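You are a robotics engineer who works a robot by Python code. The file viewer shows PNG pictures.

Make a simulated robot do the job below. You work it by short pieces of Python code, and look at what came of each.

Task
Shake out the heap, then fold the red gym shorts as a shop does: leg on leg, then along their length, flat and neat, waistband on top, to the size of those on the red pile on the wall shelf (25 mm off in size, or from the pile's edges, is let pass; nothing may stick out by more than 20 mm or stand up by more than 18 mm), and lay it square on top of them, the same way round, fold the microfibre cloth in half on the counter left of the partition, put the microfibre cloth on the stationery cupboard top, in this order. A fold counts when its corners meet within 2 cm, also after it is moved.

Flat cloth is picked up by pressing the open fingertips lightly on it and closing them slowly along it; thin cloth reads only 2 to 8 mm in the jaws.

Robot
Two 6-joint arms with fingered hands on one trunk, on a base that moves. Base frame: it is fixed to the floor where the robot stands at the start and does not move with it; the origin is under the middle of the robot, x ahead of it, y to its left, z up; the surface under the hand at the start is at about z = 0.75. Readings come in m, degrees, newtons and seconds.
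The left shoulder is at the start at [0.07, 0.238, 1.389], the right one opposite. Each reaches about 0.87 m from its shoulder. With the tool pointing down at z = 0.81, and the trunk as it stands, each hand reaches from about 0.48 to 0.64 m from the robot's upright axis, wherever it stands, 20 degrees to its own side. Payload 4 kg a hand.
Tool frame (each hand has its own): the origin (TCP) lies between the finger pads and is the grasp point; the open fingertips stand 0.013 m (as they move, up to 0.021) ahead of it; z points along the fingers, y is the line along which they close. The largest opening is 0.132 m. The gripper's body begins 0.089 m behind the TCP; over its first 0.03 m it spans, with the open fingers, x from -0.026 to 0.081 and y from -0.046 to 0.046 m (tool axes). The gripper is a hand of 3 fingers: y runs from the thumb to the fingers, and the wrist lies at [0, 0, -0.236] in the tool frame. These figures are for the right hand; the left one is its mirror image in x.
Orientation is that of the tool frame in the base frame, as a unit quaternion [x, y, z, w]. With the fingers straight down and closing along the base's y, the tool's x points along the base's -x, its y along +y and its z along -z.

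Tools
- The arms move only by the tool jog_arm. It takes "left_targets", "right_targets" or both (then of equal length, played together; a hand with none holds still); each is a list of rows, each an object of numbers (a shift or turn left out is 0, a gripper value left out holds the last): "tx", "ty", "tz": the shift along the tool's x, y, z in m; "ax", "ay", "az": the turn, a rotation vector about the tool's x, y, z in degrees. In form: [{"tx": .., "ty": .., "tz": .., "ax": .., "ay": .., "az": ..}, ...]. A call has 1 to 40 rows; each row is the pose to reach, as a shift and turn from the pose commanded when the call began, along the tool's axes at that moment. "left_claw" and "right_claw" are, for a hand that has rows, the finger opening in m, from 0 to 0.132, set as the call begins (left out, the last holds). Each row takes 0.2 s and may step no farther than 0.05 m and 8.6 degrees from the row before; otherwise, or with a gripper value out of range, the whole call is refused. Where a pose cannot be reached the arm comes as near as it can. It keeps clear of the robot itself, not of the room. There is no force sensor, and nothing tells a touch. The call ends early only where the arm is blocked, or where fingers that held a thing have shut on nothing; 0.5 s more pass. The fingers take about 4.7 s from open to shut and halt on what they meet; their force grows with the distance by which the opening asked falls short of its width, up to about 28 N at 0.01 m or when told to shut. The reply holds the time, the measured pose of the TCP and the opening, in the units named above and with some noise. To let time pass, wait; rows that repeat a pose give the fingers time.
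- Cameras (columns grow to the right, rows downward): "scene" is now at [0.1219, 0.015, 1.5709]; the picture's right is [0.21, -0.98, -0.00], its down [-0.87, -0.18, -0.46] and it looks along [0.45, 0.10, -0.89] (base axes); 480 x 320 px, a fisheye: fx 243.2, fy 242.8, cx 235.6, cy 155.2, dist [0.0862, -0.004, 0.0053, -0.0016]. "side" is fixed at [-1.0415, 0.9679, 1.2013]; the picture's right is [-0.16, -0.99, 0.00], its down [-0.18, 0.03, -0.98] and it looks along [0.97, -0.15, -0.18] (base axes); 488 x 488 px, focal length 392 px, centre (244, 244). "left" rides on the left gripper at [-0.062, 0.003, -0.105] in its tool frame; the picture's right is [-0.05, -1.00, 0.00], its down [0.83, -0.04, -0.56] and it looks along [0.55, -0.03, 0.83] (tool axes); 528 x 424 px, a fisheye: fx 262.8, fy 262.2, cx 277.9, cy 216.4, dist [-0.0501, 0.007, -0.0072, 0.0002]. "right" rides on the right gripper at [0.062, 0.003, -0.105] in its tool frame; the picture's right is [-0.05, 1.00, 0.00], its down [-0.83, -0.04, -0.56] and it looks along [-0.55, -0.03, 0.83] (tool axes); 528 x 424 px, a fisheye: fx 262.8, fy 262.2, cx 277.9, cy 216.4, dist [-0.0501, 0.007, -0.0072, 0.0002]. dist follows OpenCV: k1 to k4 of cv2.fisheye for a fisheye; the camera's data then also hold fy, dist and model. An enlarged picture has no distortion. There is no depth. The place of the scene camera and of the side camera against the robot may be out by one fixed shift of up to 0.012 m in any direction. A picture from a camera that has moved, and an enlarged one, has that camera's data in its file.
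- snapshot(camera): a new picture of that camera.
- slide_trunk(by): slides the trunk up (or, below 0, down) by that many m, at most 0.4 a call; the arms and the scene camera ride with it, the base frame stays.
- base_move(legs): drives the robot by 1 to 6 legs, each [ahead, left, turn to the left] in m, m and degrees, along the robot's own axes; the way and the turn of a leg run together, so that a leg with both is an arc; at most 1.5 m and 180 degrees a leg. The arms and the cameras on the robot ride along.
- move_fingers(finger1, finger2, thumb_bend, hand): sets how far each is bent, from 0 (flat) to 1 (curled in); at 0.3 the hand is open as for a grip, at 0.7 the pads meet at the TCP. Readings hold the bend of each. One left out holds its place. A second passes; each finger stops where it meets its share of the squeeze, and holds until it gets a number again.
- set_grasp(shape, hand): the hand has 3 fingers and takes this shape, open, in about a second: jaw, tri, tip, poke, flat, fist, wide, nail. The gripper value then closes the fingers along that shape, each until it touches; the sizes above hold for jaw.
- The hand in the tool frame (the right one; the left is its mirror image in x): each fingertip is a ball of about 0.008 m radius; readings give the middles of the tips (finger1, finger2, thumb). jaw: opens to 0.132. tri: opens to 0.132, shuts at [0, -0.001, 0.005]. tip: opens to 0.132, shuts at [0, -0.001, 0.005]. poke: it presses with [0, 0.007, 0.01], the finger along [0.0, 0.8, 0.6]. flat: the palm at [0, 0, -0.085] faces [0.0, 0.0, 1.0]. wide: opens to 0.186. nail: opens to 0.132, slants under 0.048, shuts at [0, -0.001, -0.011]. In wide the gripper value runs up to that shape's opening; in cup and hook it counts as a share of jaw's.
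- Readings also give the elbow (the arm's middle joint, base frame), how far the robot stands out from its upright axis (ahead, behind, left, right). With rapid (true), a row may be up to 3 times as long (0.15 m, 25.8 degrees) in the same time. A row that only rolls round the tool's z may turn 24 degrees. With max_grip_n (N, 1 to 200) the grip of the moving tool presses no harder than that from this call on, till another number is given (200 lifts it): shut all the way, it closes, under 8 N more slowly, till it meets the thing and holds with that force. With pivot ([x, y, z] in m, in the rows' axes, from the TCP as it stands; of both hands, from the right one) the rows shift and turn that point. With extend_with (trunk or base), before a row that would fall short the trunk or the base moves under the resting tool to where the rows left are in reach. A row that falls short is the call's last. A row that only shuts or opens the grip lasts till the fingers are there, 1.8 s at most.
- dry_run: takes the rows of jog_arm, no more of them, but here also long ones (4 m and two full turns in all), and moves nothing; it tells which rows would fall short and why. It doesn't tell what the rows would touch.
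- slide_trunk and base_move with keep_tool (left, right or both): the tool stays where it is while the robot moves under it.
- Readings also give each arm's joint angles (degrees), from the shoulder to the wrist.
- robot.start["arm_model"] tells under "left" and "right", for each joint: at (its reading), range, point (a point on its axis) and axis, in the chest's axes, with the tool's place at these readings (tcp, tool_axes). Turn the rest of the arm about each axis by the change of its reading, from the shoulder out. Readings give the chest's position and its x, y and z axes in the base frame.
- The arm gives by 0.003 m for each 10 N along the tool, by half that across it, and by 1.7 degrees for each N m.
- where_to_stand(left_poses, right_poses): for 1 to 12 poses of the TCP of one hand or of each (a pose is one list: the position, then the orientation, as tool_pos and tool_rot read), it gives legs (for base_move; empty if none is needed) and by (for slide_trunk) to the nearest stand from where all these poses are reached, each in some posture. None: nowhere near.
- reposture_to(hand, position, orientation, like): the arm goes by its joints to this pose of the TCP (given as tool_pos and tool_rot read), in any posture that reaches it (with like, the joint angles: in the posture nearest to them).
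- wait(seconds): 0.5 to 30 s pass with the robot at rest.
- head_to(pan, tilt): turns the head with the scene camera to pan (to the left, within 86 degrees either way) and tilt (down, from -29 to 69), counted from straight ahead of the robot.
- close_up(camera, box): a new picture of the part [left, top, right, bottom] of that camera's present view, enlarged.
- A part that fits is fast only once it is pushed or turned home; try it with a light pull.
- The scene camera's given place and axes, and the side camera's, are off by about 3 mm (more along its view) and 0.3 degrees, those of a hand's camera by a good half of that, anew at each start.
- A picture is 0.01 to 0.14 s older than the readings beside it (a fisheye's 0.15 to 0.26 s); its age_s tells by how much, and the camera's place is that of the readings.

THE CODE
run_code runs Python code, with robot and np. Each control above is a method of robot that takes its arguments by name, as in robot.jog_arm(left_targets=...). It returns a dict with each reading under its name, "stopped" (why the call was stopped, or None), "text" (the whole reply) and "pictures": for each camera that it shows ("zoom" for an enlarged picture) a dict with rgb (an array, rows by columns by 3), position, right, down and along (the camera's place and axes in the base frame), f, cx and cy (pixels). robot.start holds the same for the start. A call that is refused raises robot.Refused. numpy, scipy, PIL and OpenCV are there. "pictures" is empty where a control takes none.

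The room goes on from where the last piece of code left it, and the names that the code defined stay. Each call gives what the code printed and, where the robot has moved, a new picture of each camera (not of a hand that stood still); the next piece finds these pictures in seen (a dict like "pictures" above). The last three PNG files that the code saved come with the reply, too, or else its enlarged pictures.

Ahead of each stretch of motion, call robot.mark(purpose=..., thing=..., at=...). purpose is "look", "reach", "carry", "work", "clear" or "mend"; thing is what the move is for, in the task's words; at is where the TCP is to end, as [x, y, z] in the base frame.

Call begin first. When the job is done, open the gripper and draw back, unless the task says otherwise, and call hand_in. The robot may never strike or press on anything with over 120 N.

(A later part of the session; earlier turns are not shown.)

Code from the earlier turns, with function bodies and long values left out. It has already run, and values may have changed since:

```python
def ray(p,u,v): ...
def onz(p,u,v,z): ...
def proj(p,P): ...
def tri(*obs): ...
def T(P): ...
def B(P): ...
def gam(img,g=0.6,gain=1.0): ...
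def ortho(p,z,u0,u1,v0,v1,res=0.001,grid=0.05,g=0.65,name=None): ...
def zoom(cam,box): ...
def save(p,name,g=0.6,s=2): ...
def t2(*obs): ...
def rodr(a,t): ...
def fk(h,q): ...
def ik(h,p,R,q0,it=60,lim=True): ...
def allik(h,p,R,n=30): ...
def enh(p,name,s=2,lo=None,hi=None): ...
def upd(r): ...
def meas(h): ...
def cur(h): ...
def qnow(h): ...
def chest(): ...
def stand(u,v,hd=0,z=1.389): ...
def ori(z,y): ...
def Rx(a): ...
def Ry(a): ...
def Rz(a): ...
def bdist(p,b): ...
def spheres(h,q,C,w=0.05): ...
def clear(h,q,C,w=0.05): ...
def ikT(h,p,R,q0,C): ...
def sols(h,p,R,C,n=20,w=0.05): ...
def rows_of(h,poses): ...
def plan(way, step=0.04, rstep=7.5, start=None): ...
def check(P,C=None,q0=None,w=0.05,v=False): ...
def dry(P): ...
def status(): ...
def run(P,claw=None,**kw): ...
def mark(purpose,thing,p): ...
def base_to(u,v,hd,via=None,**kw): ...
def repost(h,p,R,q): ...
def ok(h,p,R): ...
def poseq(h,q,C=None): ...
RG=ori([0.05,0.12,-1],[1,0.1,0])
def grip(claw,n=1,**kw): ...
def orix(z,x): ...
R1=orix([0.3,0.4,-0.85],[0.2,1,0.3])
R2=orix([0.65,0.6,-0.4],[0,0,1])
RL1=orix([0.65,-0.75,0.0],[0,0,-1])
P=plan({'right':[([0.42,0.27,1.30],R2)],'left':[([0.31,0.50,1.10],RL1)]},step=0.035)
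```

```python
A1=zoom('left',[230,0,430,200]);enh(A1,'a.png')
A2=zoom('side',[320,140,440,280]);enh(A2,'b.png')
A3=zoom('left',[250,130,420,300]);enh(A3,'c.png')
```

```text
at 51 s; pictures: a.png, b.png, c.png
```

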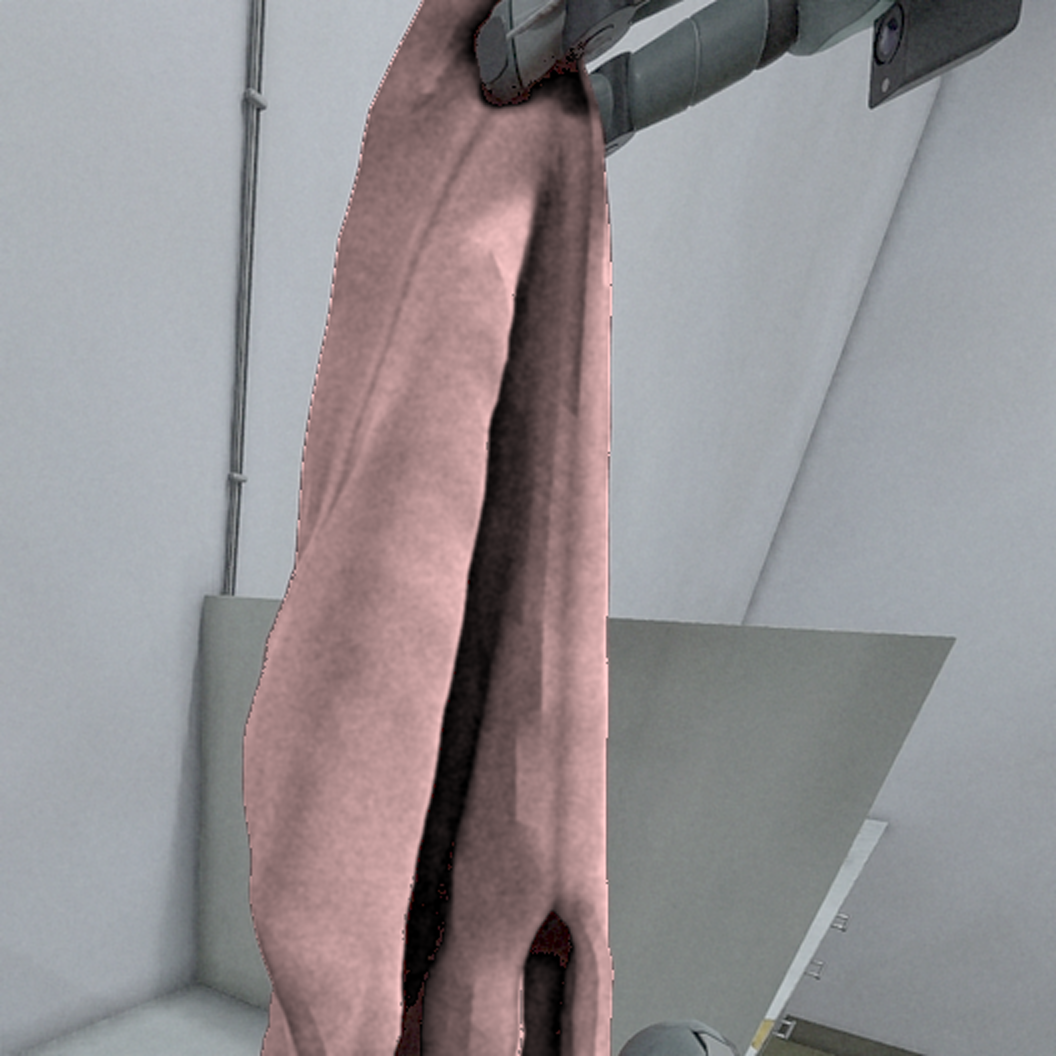

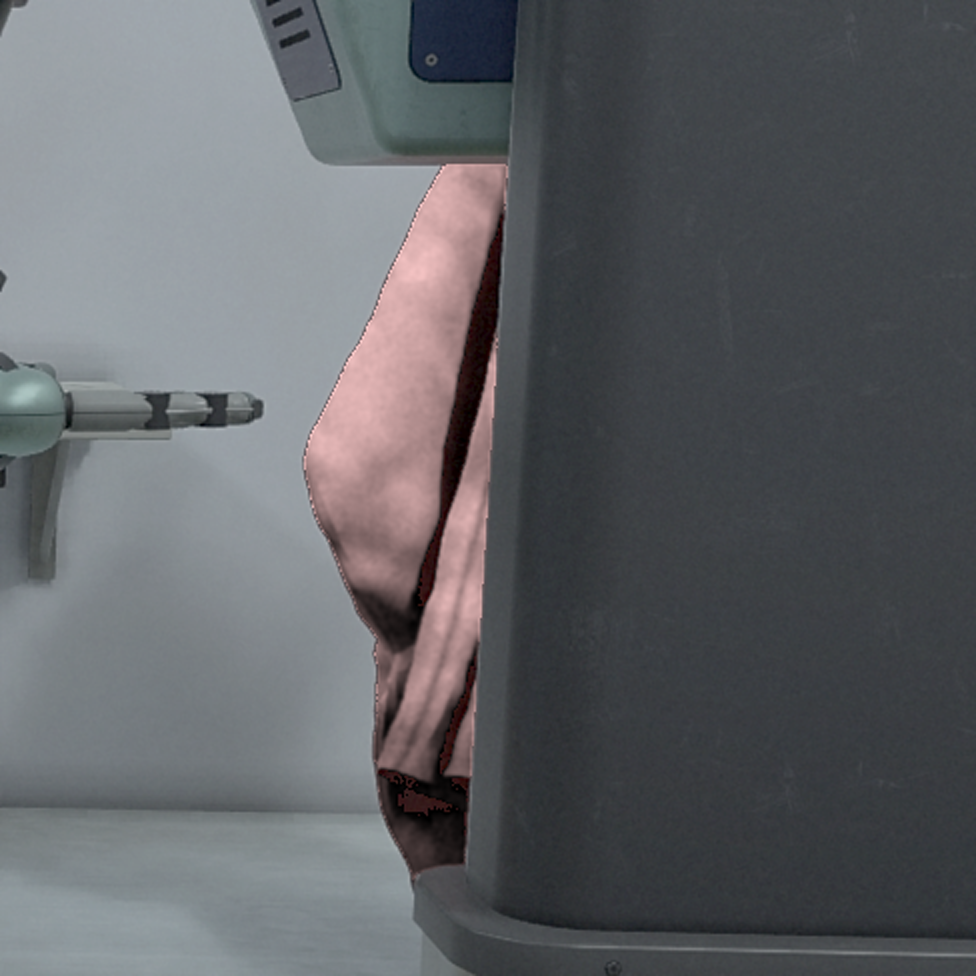

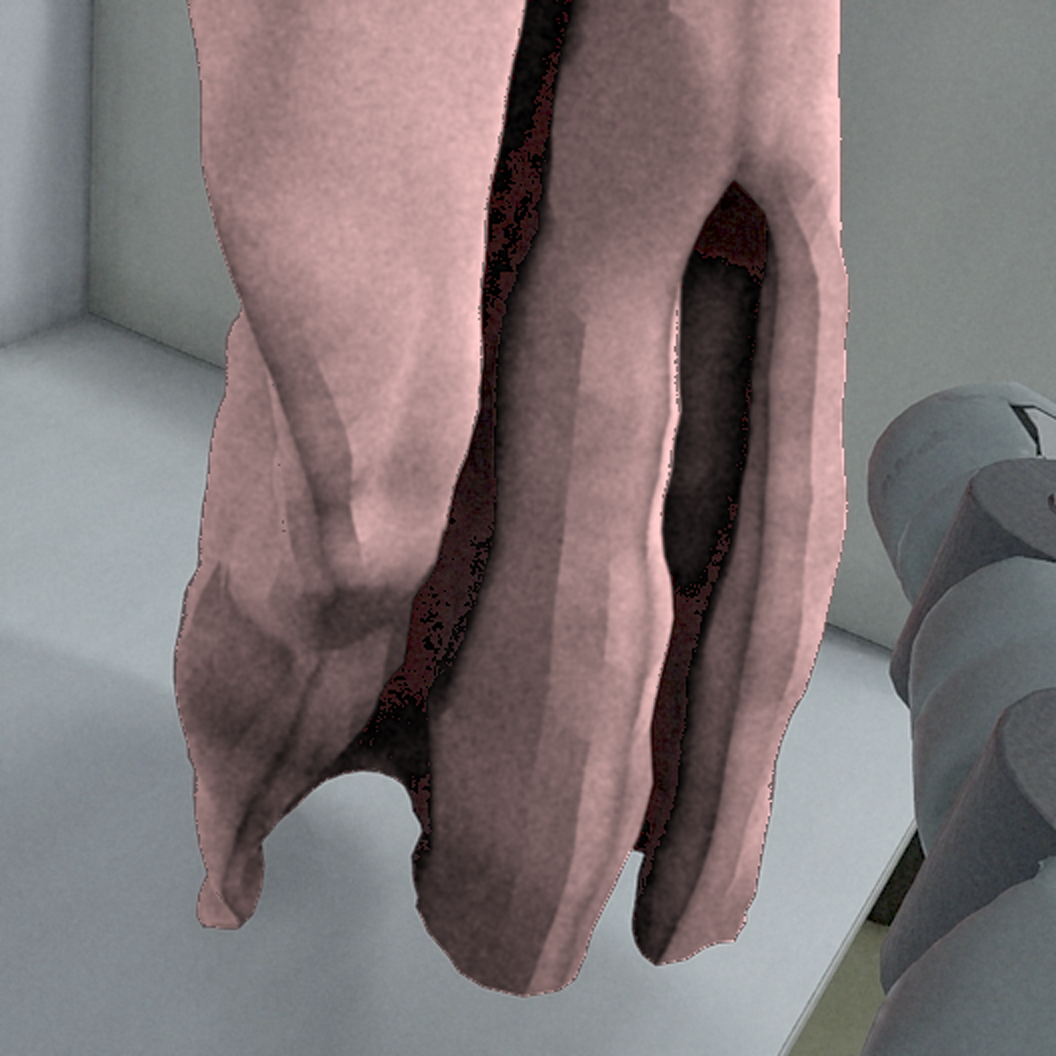

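```python
R3=orix([-0.17,0.95,-0.2],[0,0,1]);RL2=orix([0.1,-1,0.0],[0,0,-1])
P=plan({'right':[([0.36,0.25,1.33],R3)],'left':[([0.37,0.47,1.14],RL2)]},step=0.03,rstep=5)
check(P,w=0.1);dry(P)
```

```text
right rows 12 ikerr 0.0000 maxdq 8 clear (0.097, 'part', 'fore', 9) qend [  51.   13.   74.   99. -109.   34.]
left rows 12 ikerr 0.0000 maxdq 4 clear (0.097, 'shelf', 'finger', 11) qend [ 27.  14.  71. 102. -89.   8.]
arm-arm 0.249
every row is in reach
left fingertips at the last pose, as now bent (base frame): [[0.548, 0.346, 1.152], [0.548, 0.346, 1.128], [0.401, 0.37, 1.14]]
right fingertips at the last pose, as now bent (base frame): [[0.413, 0.16, 1.341], [0.416, 0.155, 1.317], [0.4, 0.157, 1.329]]
at 54 s; pictures: scene, side
```

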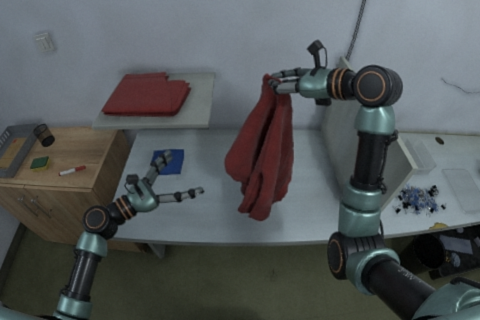

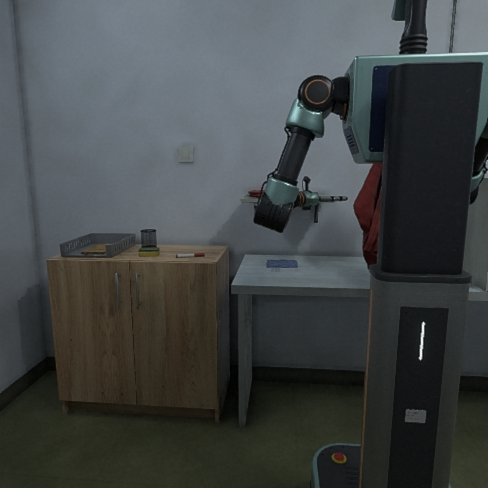

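```python
mark('reach','red gym shorts',[0.37,0.47,1.14])
run(P);upd(robot.wait(seconds=1.0));status()
A1=zoom('left',[170,0,400,230]);enh(A1,'a.png')
A2=zoom('scene',[210,60,330,220]);enh(A2,'b.png')
```

```text
left p [0.3708 0.47   1.1398] z [ 0.1  -0.99 -0.  ] y [ 0.99  0.1  -0.  ] w 0.1319 q [ 26.1  14.1  72.3 102.6 -88.7   8.8] ('err', array([ 0.0008, -0.    , -0.0002]))
right p [0.3591 0.2497 1.3295] z [-0.17  0.96 -0.2 ] y [ 0.98  0.18 -0.  ] w 0.0 q [  50.8   13.4   75.7   99.4 -108.4   34.9] ('err', array([-0.0009, -0.0003, -0.0005]))
chest [-0.2    0.358  1.389] hd 0.0 t 58.8
at 59 s; pictures: scene, right, left, side, a.png, b.png
```

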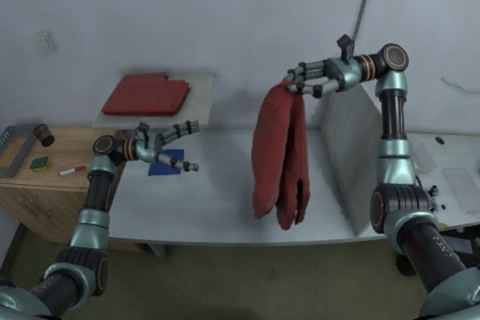

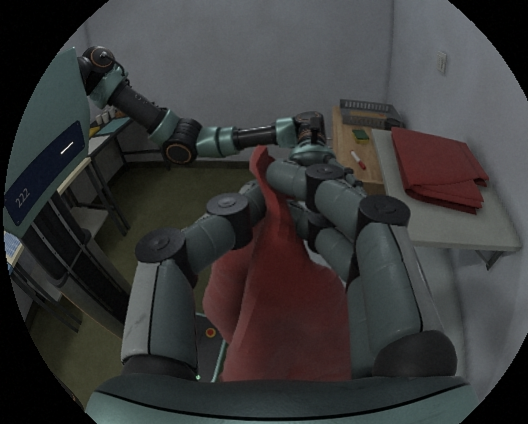

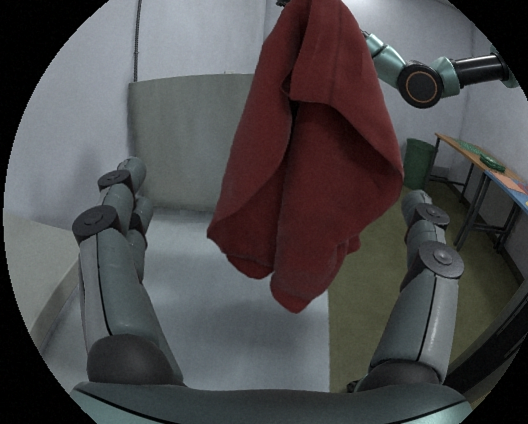

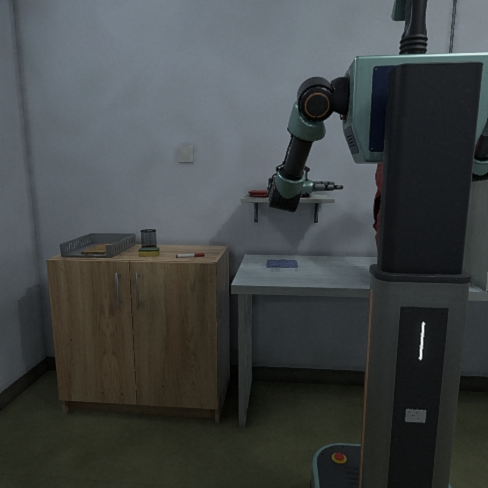

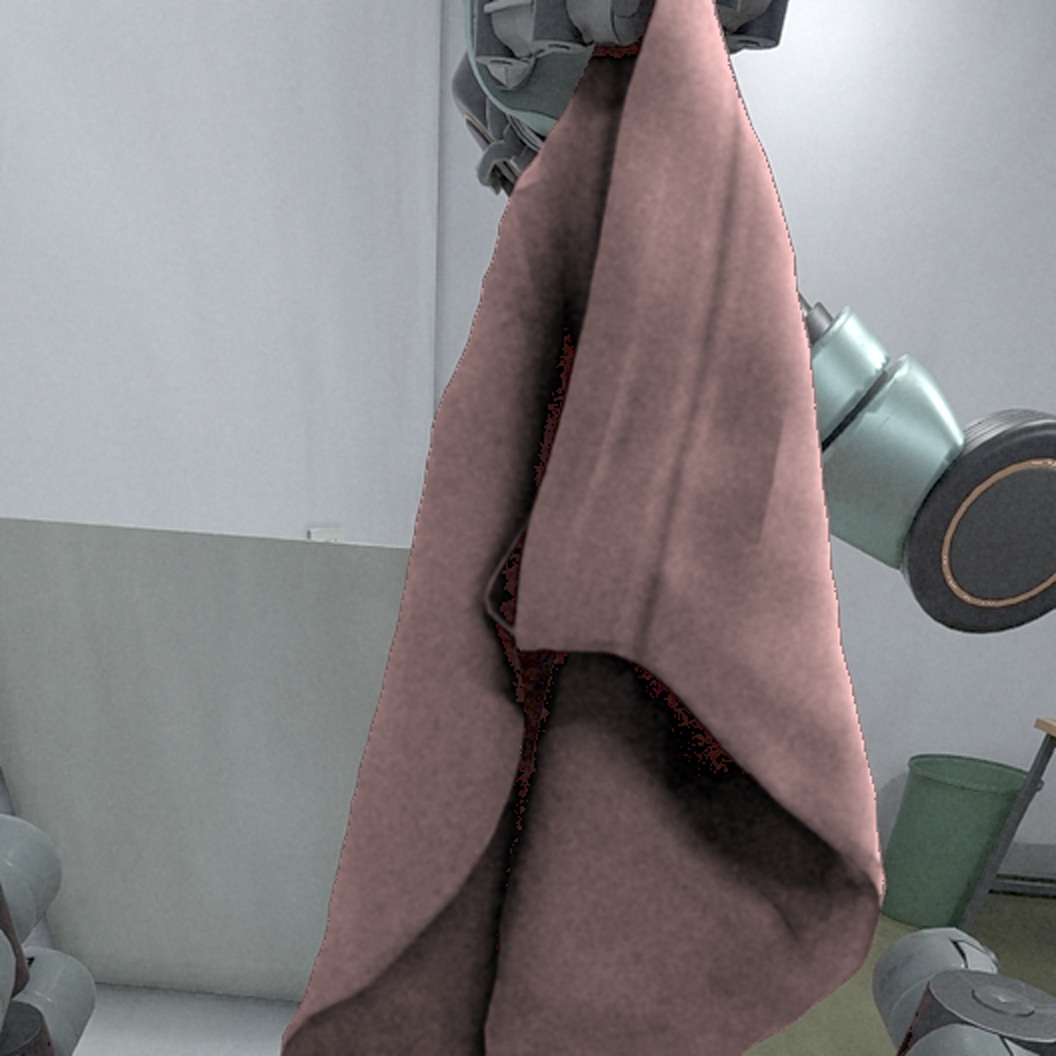

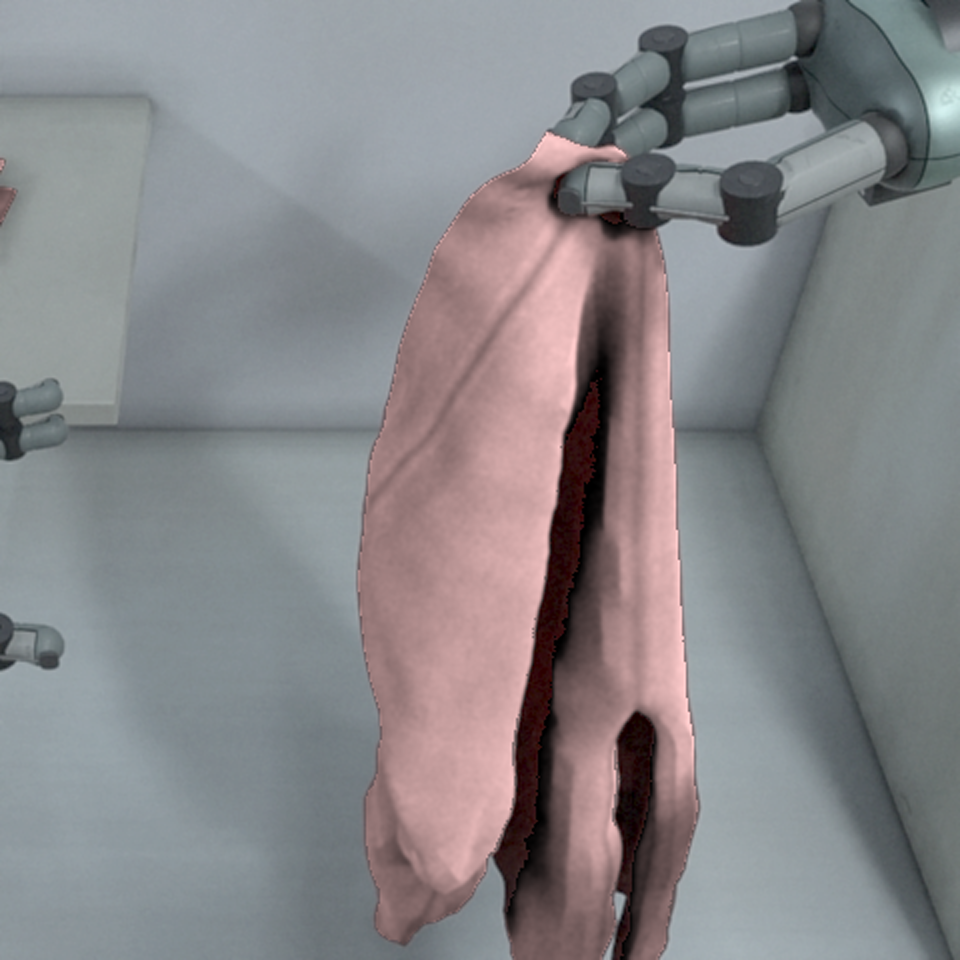

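```python
A1=zoom('left',[170,0,400,230]);LA=zoom('left',[260,50,360,150]);save(LA,'a.png',g=0.45)
o,d=ray(A1,517/2,648/2);o=T(o);d=T(d)
for v in(0.33,0.31,0.29,0.27):
    X=o+d*(v-o[1])/d[1];print(X,np.linalg.norm(X-meas('right')[0]))
for z in([0.25,-0.5,0.83],[0.35,-0.4,0.85],[0.4,-0.6,0.7]):
    Rg=orix(z,[-1,0,0])
    P=plan({'left':[([0.35,0.39,1.05],Rg),([0.355,0.29,1.165],Rg)]})
    check(P,w=0.05)
```

```text
[0.3774 0.33   1.1682] 0.18115238144307524
[0.3785 0.31   1.1654] 0.17586192593049296
[0.3796 0.29   1.1627] 0.17278801926038992
[0.3806 0.27   1.16  ] 0.17204950777708541
left rows 20 ikerr 0.9446 maxdq 226 clear (0.087, 'counter', 'wrist', 15) qend [ 170.   -8.    2.   80. -111. -172.]
left rows 20 ikerr 0.9518 maxdq 220 clear (0.072, 'shelf', 'cam', 18) qend [ 170.   -7.    2.   76. -108. -172.]
left rows 19 ikerr 0.0998 maxdq 27 clear (0.081, 'counter', 'wrist', 14) qend [ 13.  -8.  64. 127. -71.  75.]
at 62 s; pictures: a.png
```

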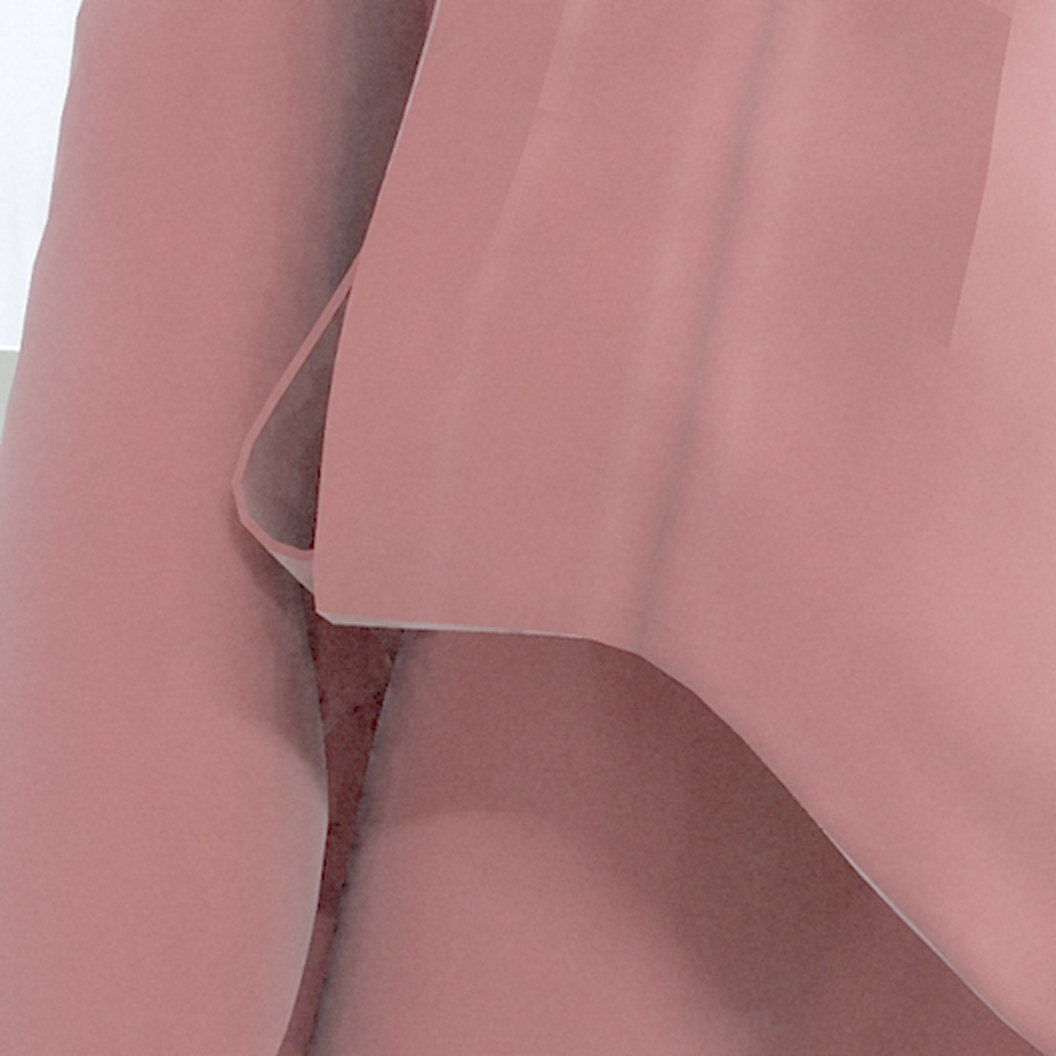

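```python
Rg=orix([0.12,-0.66,0.74],[-1,0,0])
P=plan({'right':[([0.34,0.36,1.33],R3)],'left':[([0.335,0.495,1.08],Rg)]},step=0.025,rstep=7)
q=check(P,w=0.07);dry(P)
P2=plan({'left':[([0.345,0.39,1.17],Rg)]},start={'left':P['left'][-1]});check(P2,q0=q)
```

```text
right rows 15 ikerr 0.0001 maxdq 1 clear (0.103, 'part', 'fore', 0) qend [  47.   -2.   84.   86. -105.   40.]
left rows 15 ikerr 0.0327 maxdq 16 clear (0.095, 'shelf', 'wrist', 4) qend [  29.    5.   27.  140. -110.   71.]
arm-arm 0.239
left hand would fall short: row 9, 10, 11, 12, 13, 14, 15 (row 9: joint 5 at its end (1 is at the shoulder); short by 0.004 m and 5.0 degrees; the last pose is in reach with the trunk moved by -0.1 m; with extend_with the robot looks for a place from which the rows are in reach)
left fingertips at the last pose, as now bent (base frame): [[0.446, 0.337, 1.034], [0.422, 0.341, 1.036], [0.462, 0.447, 1.133]]
right fingertips at the last pose, as now bent (base frame): [[0.421, 0.271, 1.341], [0.423, 0.267, 1.317], [0.408, 0.269, 1.329]]
left rows 4 ikerr 0.0010 maxdq 24 clear (0.104, 'shelf', 'cam', 3) qend [ 24.  -5.  51. 134. -93.  77.]
at 62 s; pictures: scene, side
```

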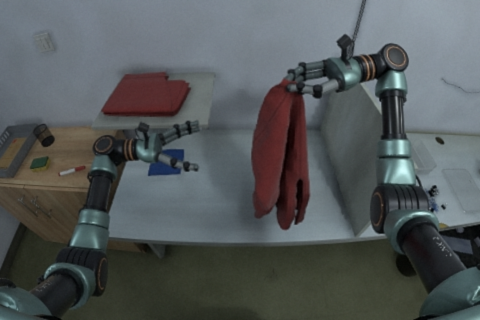

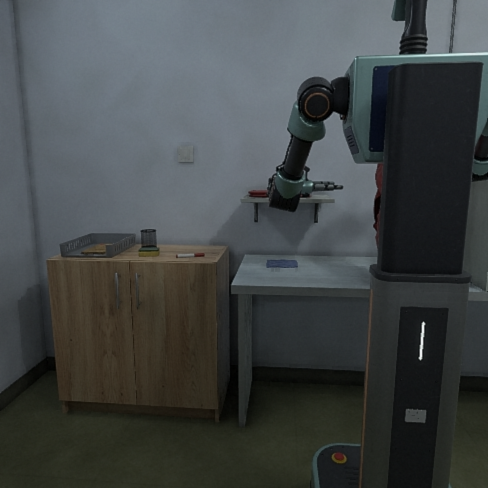

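```python
R3b=orix([-0.15,0.97,-0.1],[0,0,1])
P=plan({'right':[([0.34,0.35,1.42],R3b)],'left':[([0.335,0.485,1.18],Rg)]},step=0.025,rstep=7)
q=check(P,w=0.07);dry(P)
P2=plan({'left':[([0.345,0.385,1.26],Rg)]},start={'left':P['left'][-1]});check(P2,q0=q)
```

```text
right rows 15 ikerr 0.0001 maxdq 1 clear (0.104, 'part', 'fore', 0) qend [  55.    0.   84.   93. -100.   48.]
left rows 15 ikerr 0.0000 maxdq 6 clear (0.094, 'shelf', 'wrist', 5) qend [ 20.   5.  58. 143. -94.  84.]
arm-arm 0.246
every row is in reach
left fingertips at the last pose, as now bent (base frame): [[0.443, 0.327, 1.134], [0.42, 0.331, 1.136], [0.459, 0.437, 1.233]]
right fingertips at the last pose, as now bent (base frame): [[0.419, 0.26, 1.431], [0.421, 0.259, 1.407], [0.406, 0.259, 1.42]]
left rows 4 ikerr 0.0000 maxdq 5 clear (0.115, 'shelf', 'cam', 0) qend [ 19.  -7.  73. 131. -80.  90.]
at 62 s; pictures: scene, side
```

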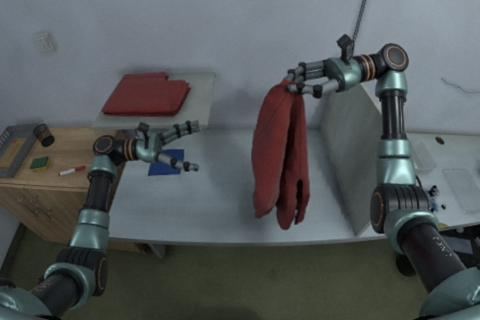

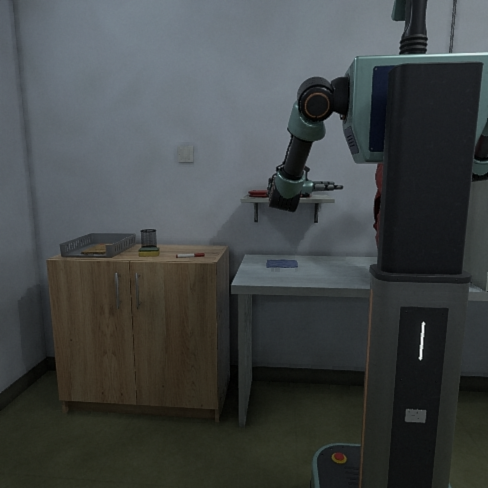

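```python
mark('reach','red gym shorts',[0.335,0.485,1.18])
run(P,claw={'left':0.07});upd(robot.wait(seconds=1.0));status()
B1=zoom('left',[150,40,420,310]);save(B1,'a.png',g=0.45)
B2=zoom('scene',[170,20,300,170]);enh(B2,'b.png')
```

```text
left p [0.3356 0.4854 1.1799] z [ 0.12 -0.66  0.74] y [ 0.   -0.75 -0.66] w 0.0699 q [ 19.7   5.1  58.8 143.  -93.6  84.2] ('err', array([ 0.0006,  0.0004, -0.0001]))
right p [0.3396 0.3503 1.4196] z [-0.15  0.98 -0.1 ] y [0.99 0.15 0.  ] w 0.0 q [  54.1    0.5   85.5   93.3 -100.    48.9] ('err', array([-0.0004,  0.0003, -0.0004]))
chest [-0.2    0.359  1.389] hd 0.0 t 66.4
at 67 s; pictures: scene, right, left, side, a.png, b.png
```

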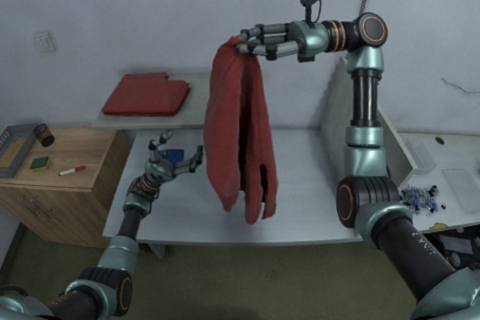

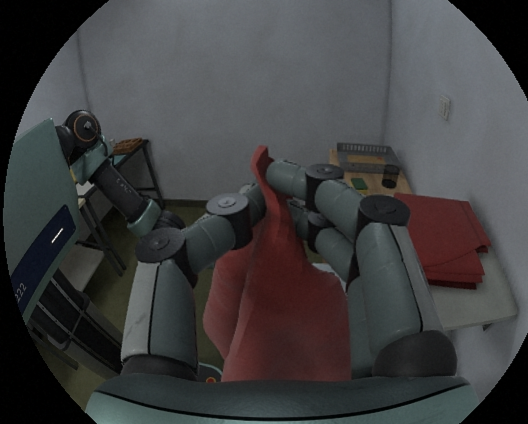

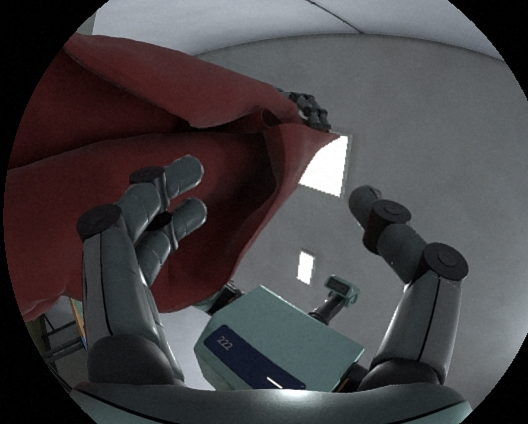

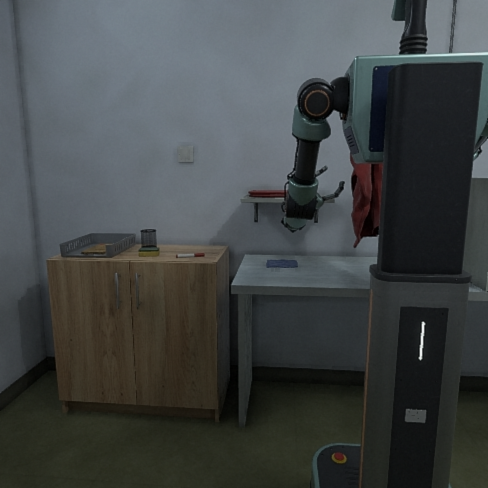

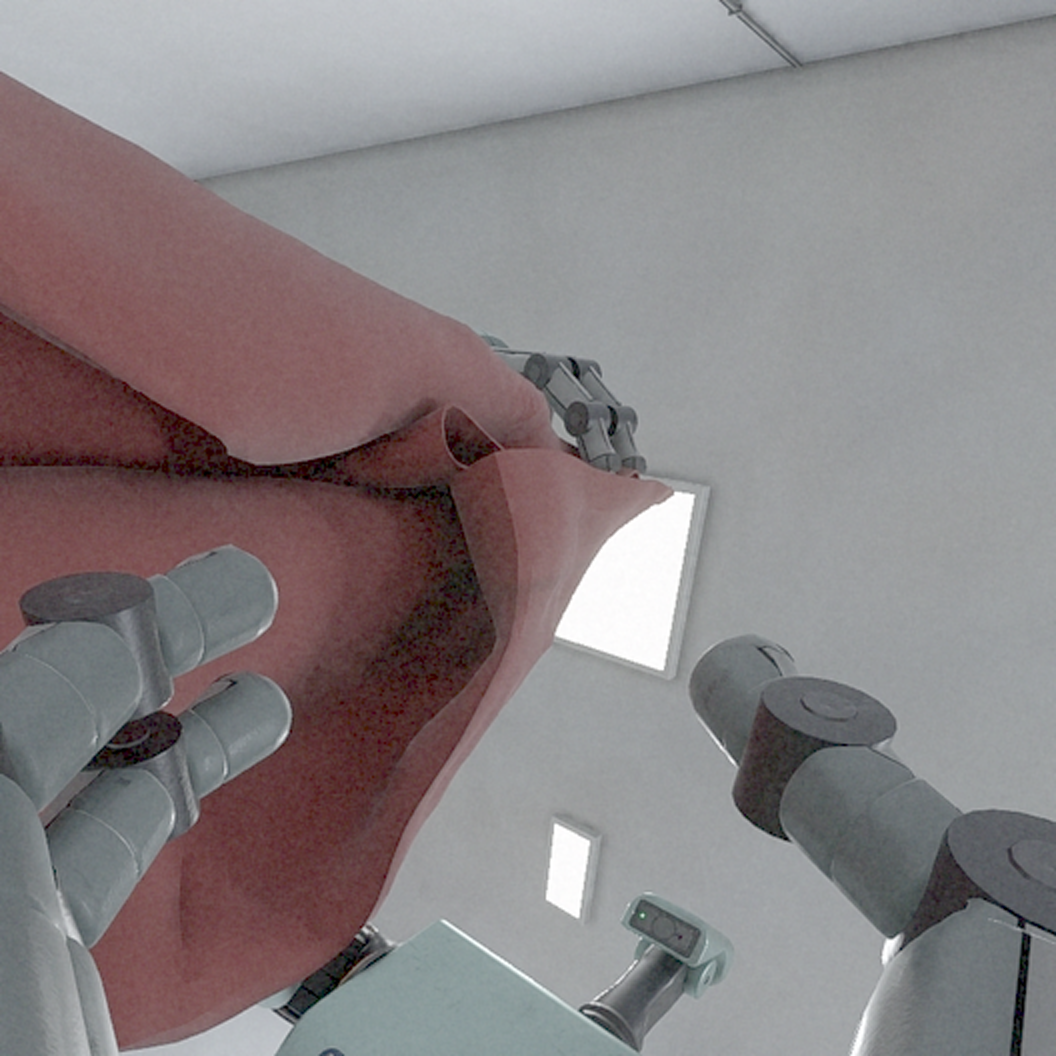

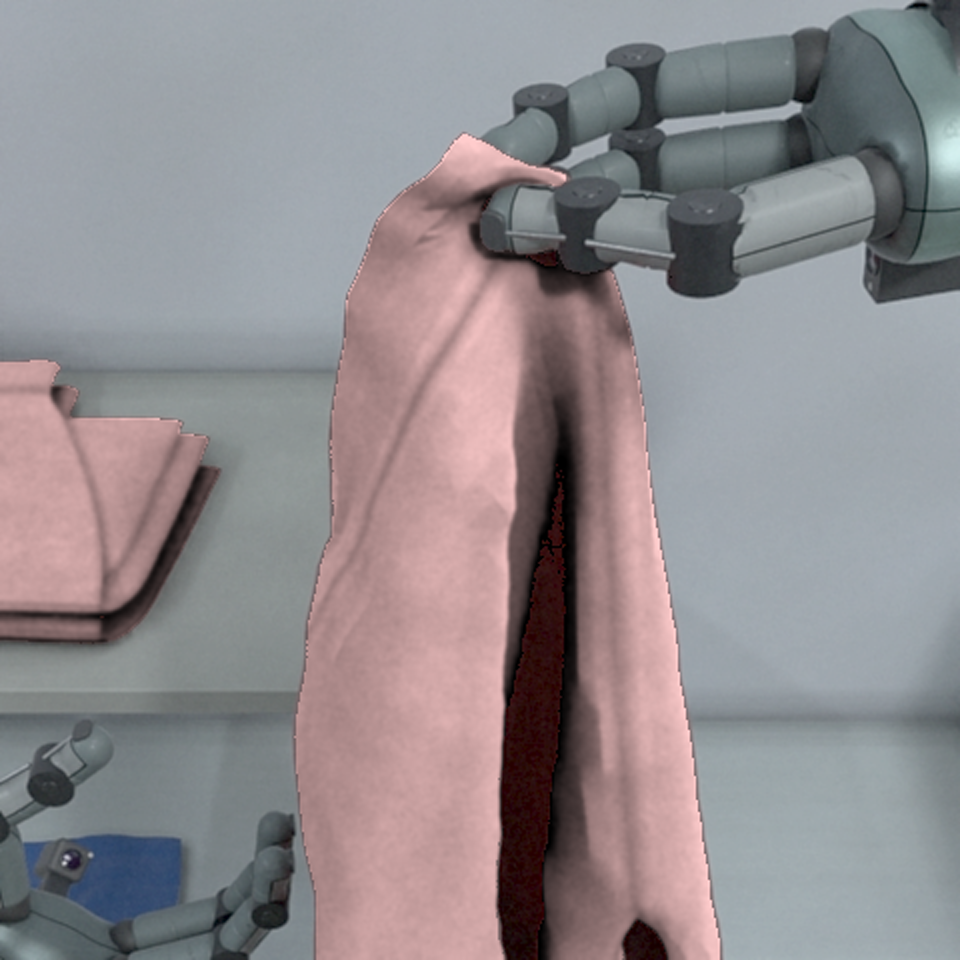

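```python
LAs=dict(LA);LAs['position']=LA['position']+B(np.array([-0.0195,0.1006,0.09]))
print('corner',t2((B1,500/2,450/2),(LAs,325/2,618/2)))
print('loop',t2((B1,447/2,405/2),(LAs,235/2,485/2)))
print('seam end',t2((B1,517/2,570/2),(LAs,600/2,638/2)))
print('with scene', t2((B1,500/2,450/2),(B2,318/2,590/2)))
B3=zoom('left',[150,40,420,310]);print(np.abs(B3['rgb'].astype(int)-B1['rgb']).mean())
save(zoom('left',[230,80,330,190]),'a.png',g=0.4)
```

```text
corner (array([0.3594, 0.4188, 1.2566]), [0.0033, 0.0033])
loop (array([0.3711, 0.3884, 1.2667]), [0.0008, 0.0008])
seam end (array([0.3273, 0.4268, 1.258 ]), [0.0029, 0.0029])
with scene (array([0.3637, 0.4178, 1.2653]), [0.0049, 0.0049])
6.77581329392409
at 70 s; pictures: a.png
```

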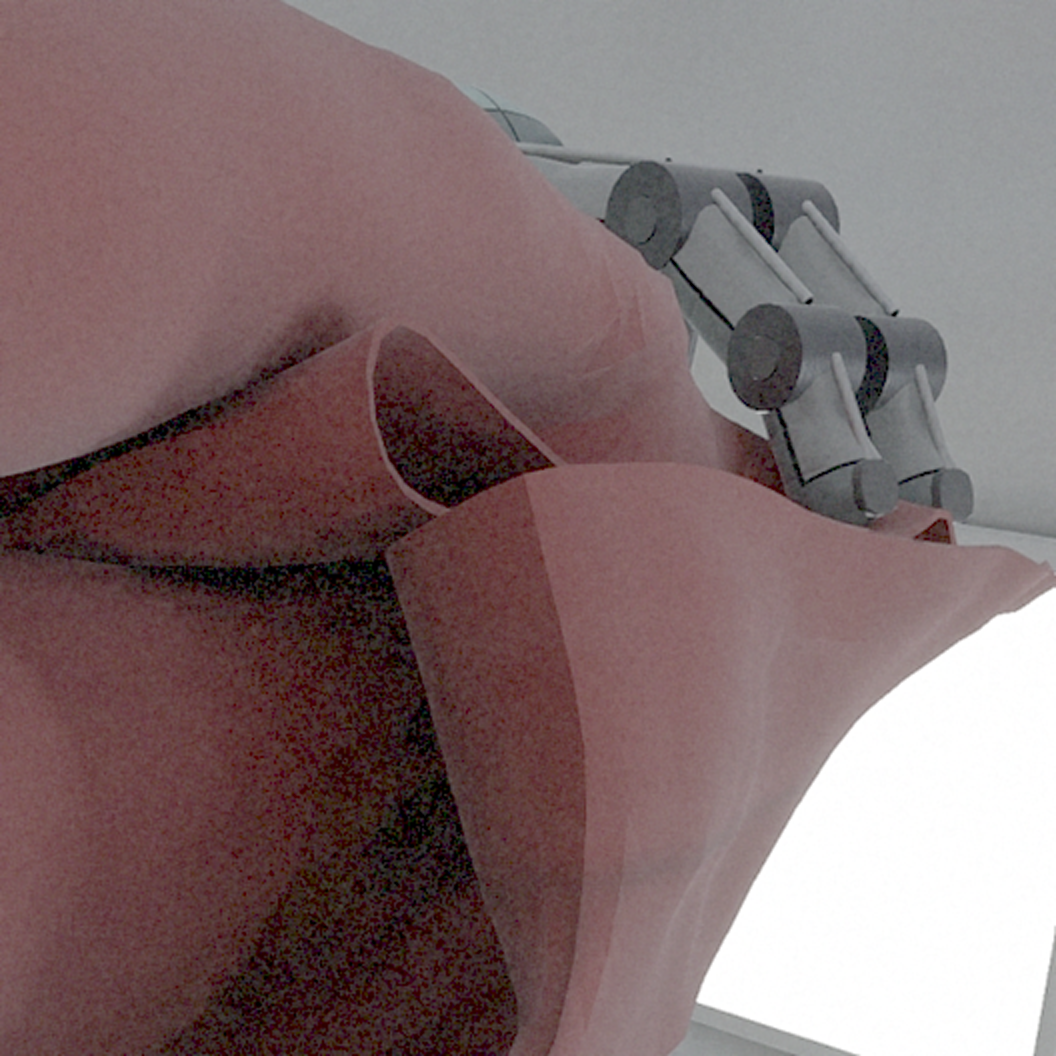

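```python
Rg2=orix([0.1,-0.52,0.85],[-1,0.15,0])
g=np.array([0.343,0.413,1.274])
P=plan({'left':[(g-0.05*Rg2[:,2],Rg2),(g,Rg2)]},step=[0.03,0.017])
check(P);dry(P)
mark('reach','red gym shorts',g)
run(P,claw={'left':0.052});status()
save(zoom('left',[150,70,420,340]),'a.png',g=0.45)
```

```text
left rows 6 ikerr 0.0000 maxdq 3 clear (0.114, 'shelf', 'cam', 0) qend [ 20.  -8.  70. 142. -83.  95.]
every row is in reach
left fingertips at the last pose, as now bent (base frame): [[0.432, 0.274, 1.255], [0.409, 0.281, 1.258], [0.45, 0.347, 1.3]]
left p [0.3435 0.4127 1.2737] z [ 0.1  -0.52  0.85] y [-0.13 -0.85 -0.51] w 0.0509 q [ 19.6  -7.8  71.2 141.4 -82.1  95.7] ('err', array([ 0.0005, -0.0003, -0.0003]))
right p [0.3394 0.3499 1.4197] z [-0.15  0.98 -0.1 ] y [0.99 0.15 0.  ] w 0.0 q [  54.1    0.5   85.5   93.3 -100.    48.9] ('err', array([-0.0006, -0.0001, -0.0003]))
chest [-0.2    0.358  1.389] hd 0.0 t 73.0
at 73 s; pictures: scene, left, side, a.png
```

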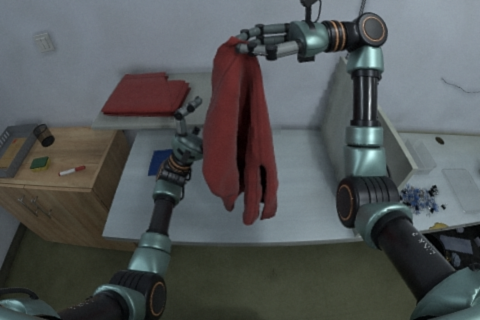

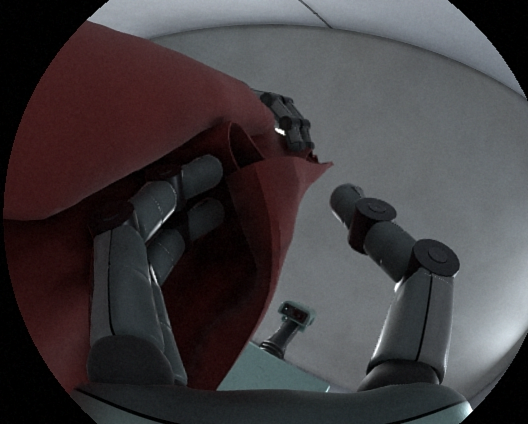

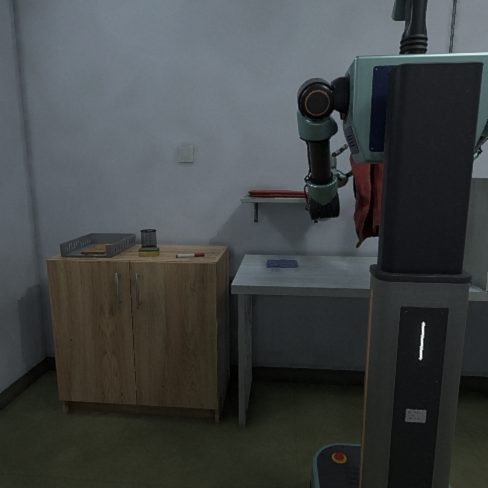

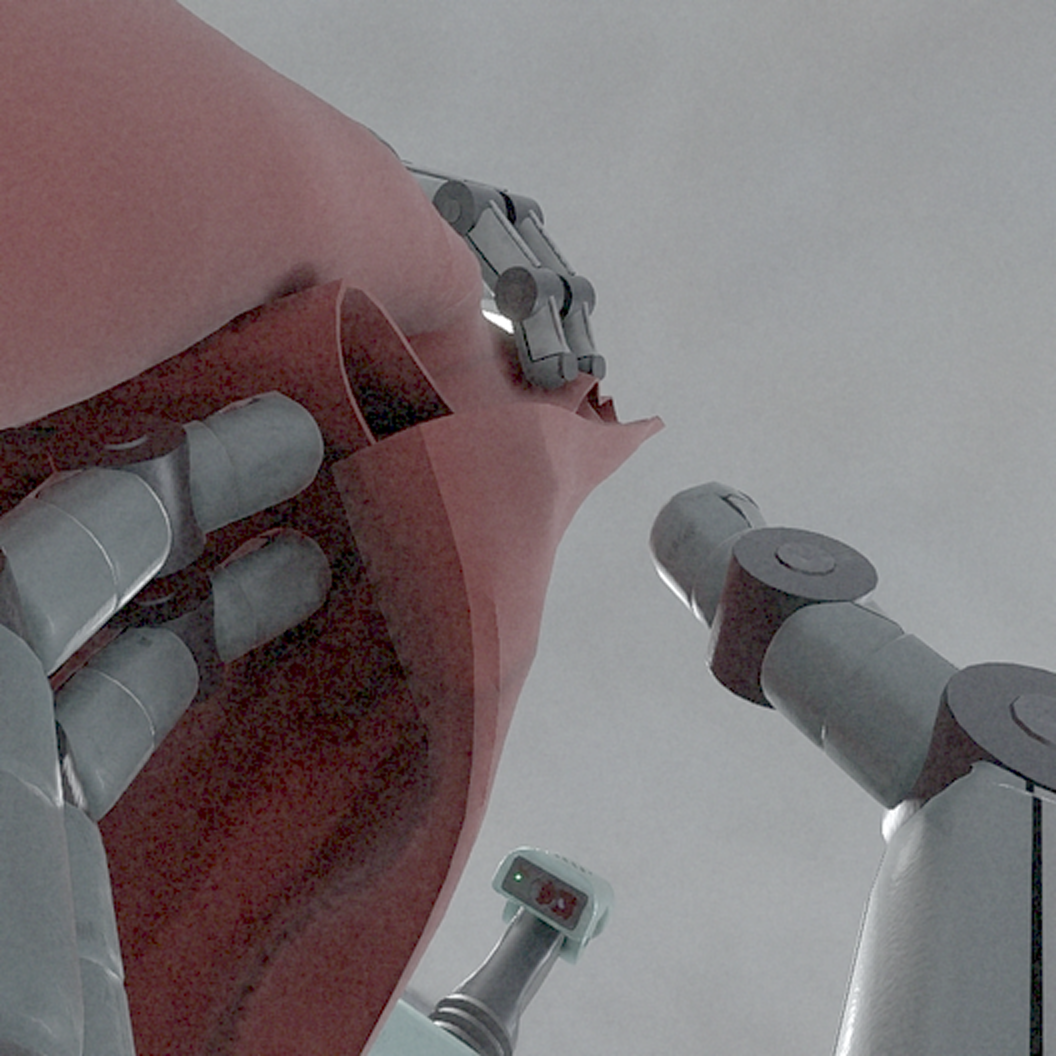

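```python
B4=zoom('left',[150,70,420,340]);save(B4,'a.png',g=0.45)
def intool(h,X):
    p,R=meas(h);return R.T@(X-p)
for n,a,b in(('corner',(420,424),(500,450)),('rim',(335,463),(450,485)),('loop',(345,283),(447,405))):
    X,r=t2((B4,a[0]/2,a[1]/2),(B1,b[0]/2,b[1]/2));print(n,X,r,intool('left',X))
    o,d=ray(B4,a[0]/2,a[1]/2);print('  with LA',t2((B4,a[0]/2,a[1]/2),(LAs,325/2,618/2)) if n=='corner' else '')
```

```text
corner [0.3571 0.3944 1.2815] [0.0034, 0.0034] [-0.0133  0.0099  0.0175]
  with LA (array([0.36  , 0.407 , 1.2556]), [0.0035, 0.0035])
rim [0.3464 0.3815 1.2743] [0.0014, 0.0014] [-0.0045  0.0259  0.0169]
  with LA 
loop [0.3703 0.3617 1.2947] [0.0005, 0.0005] [-0.026   0.0295  0.047 ]
  with LA
at 75 s; pictures: a.png
```

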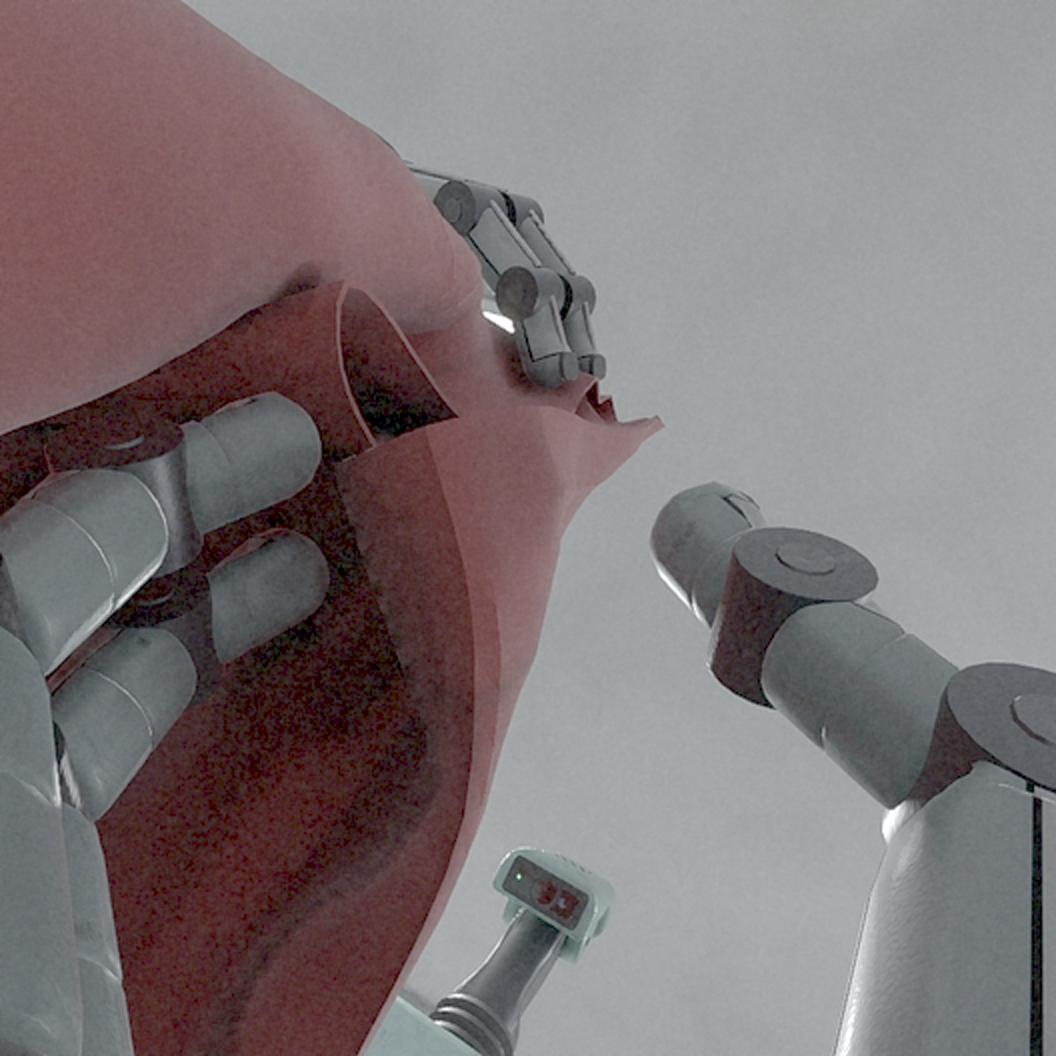

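```python
g2=g+np.array([0,-0.003,0.016])
P=plan({'left':[(g2,Rg2)]},step=0.01);check(P)
run(P);status()
B5=zoom('left',[150,70,420,340]);save(B5,'a.png',g=0.45)
B6=zoom('scene',[160,70,240,170]);save(B6,'b.png',g=0.45)
```

```text
left rows 2 ikerr 0.0001 maxdq 1 clear (0.137, 'shelf', 'cam', 0) qend [ 20.  -8.  73. 141. -80.  97.]
left p [0.3434 0.4094 1.2901] z [ 0.1  -0.52  0.85] y [-0.13 -0.85 -0.51] w 0.0509 q [ 19.4  -8.4  74.3 140.4 -79.7  97.4] ('err', array([ 0.0004, -0.0006,  0.0001]))
right p [0.3394 0.3497 1.4198] z [-0.15  0.98 -0.1 ] y [0.99 0.15 0.  ] w 0.0 q [  54.1    0.5   85.5   93.3 -100.    48.9] ('err', array([-0.0006, -0.0003, -0.0002]))
chest [-0.2    0.358  1.389] hd 0.0 t 75.8
at 76 s; pictures: scene, left, side, a.png, b.png
```

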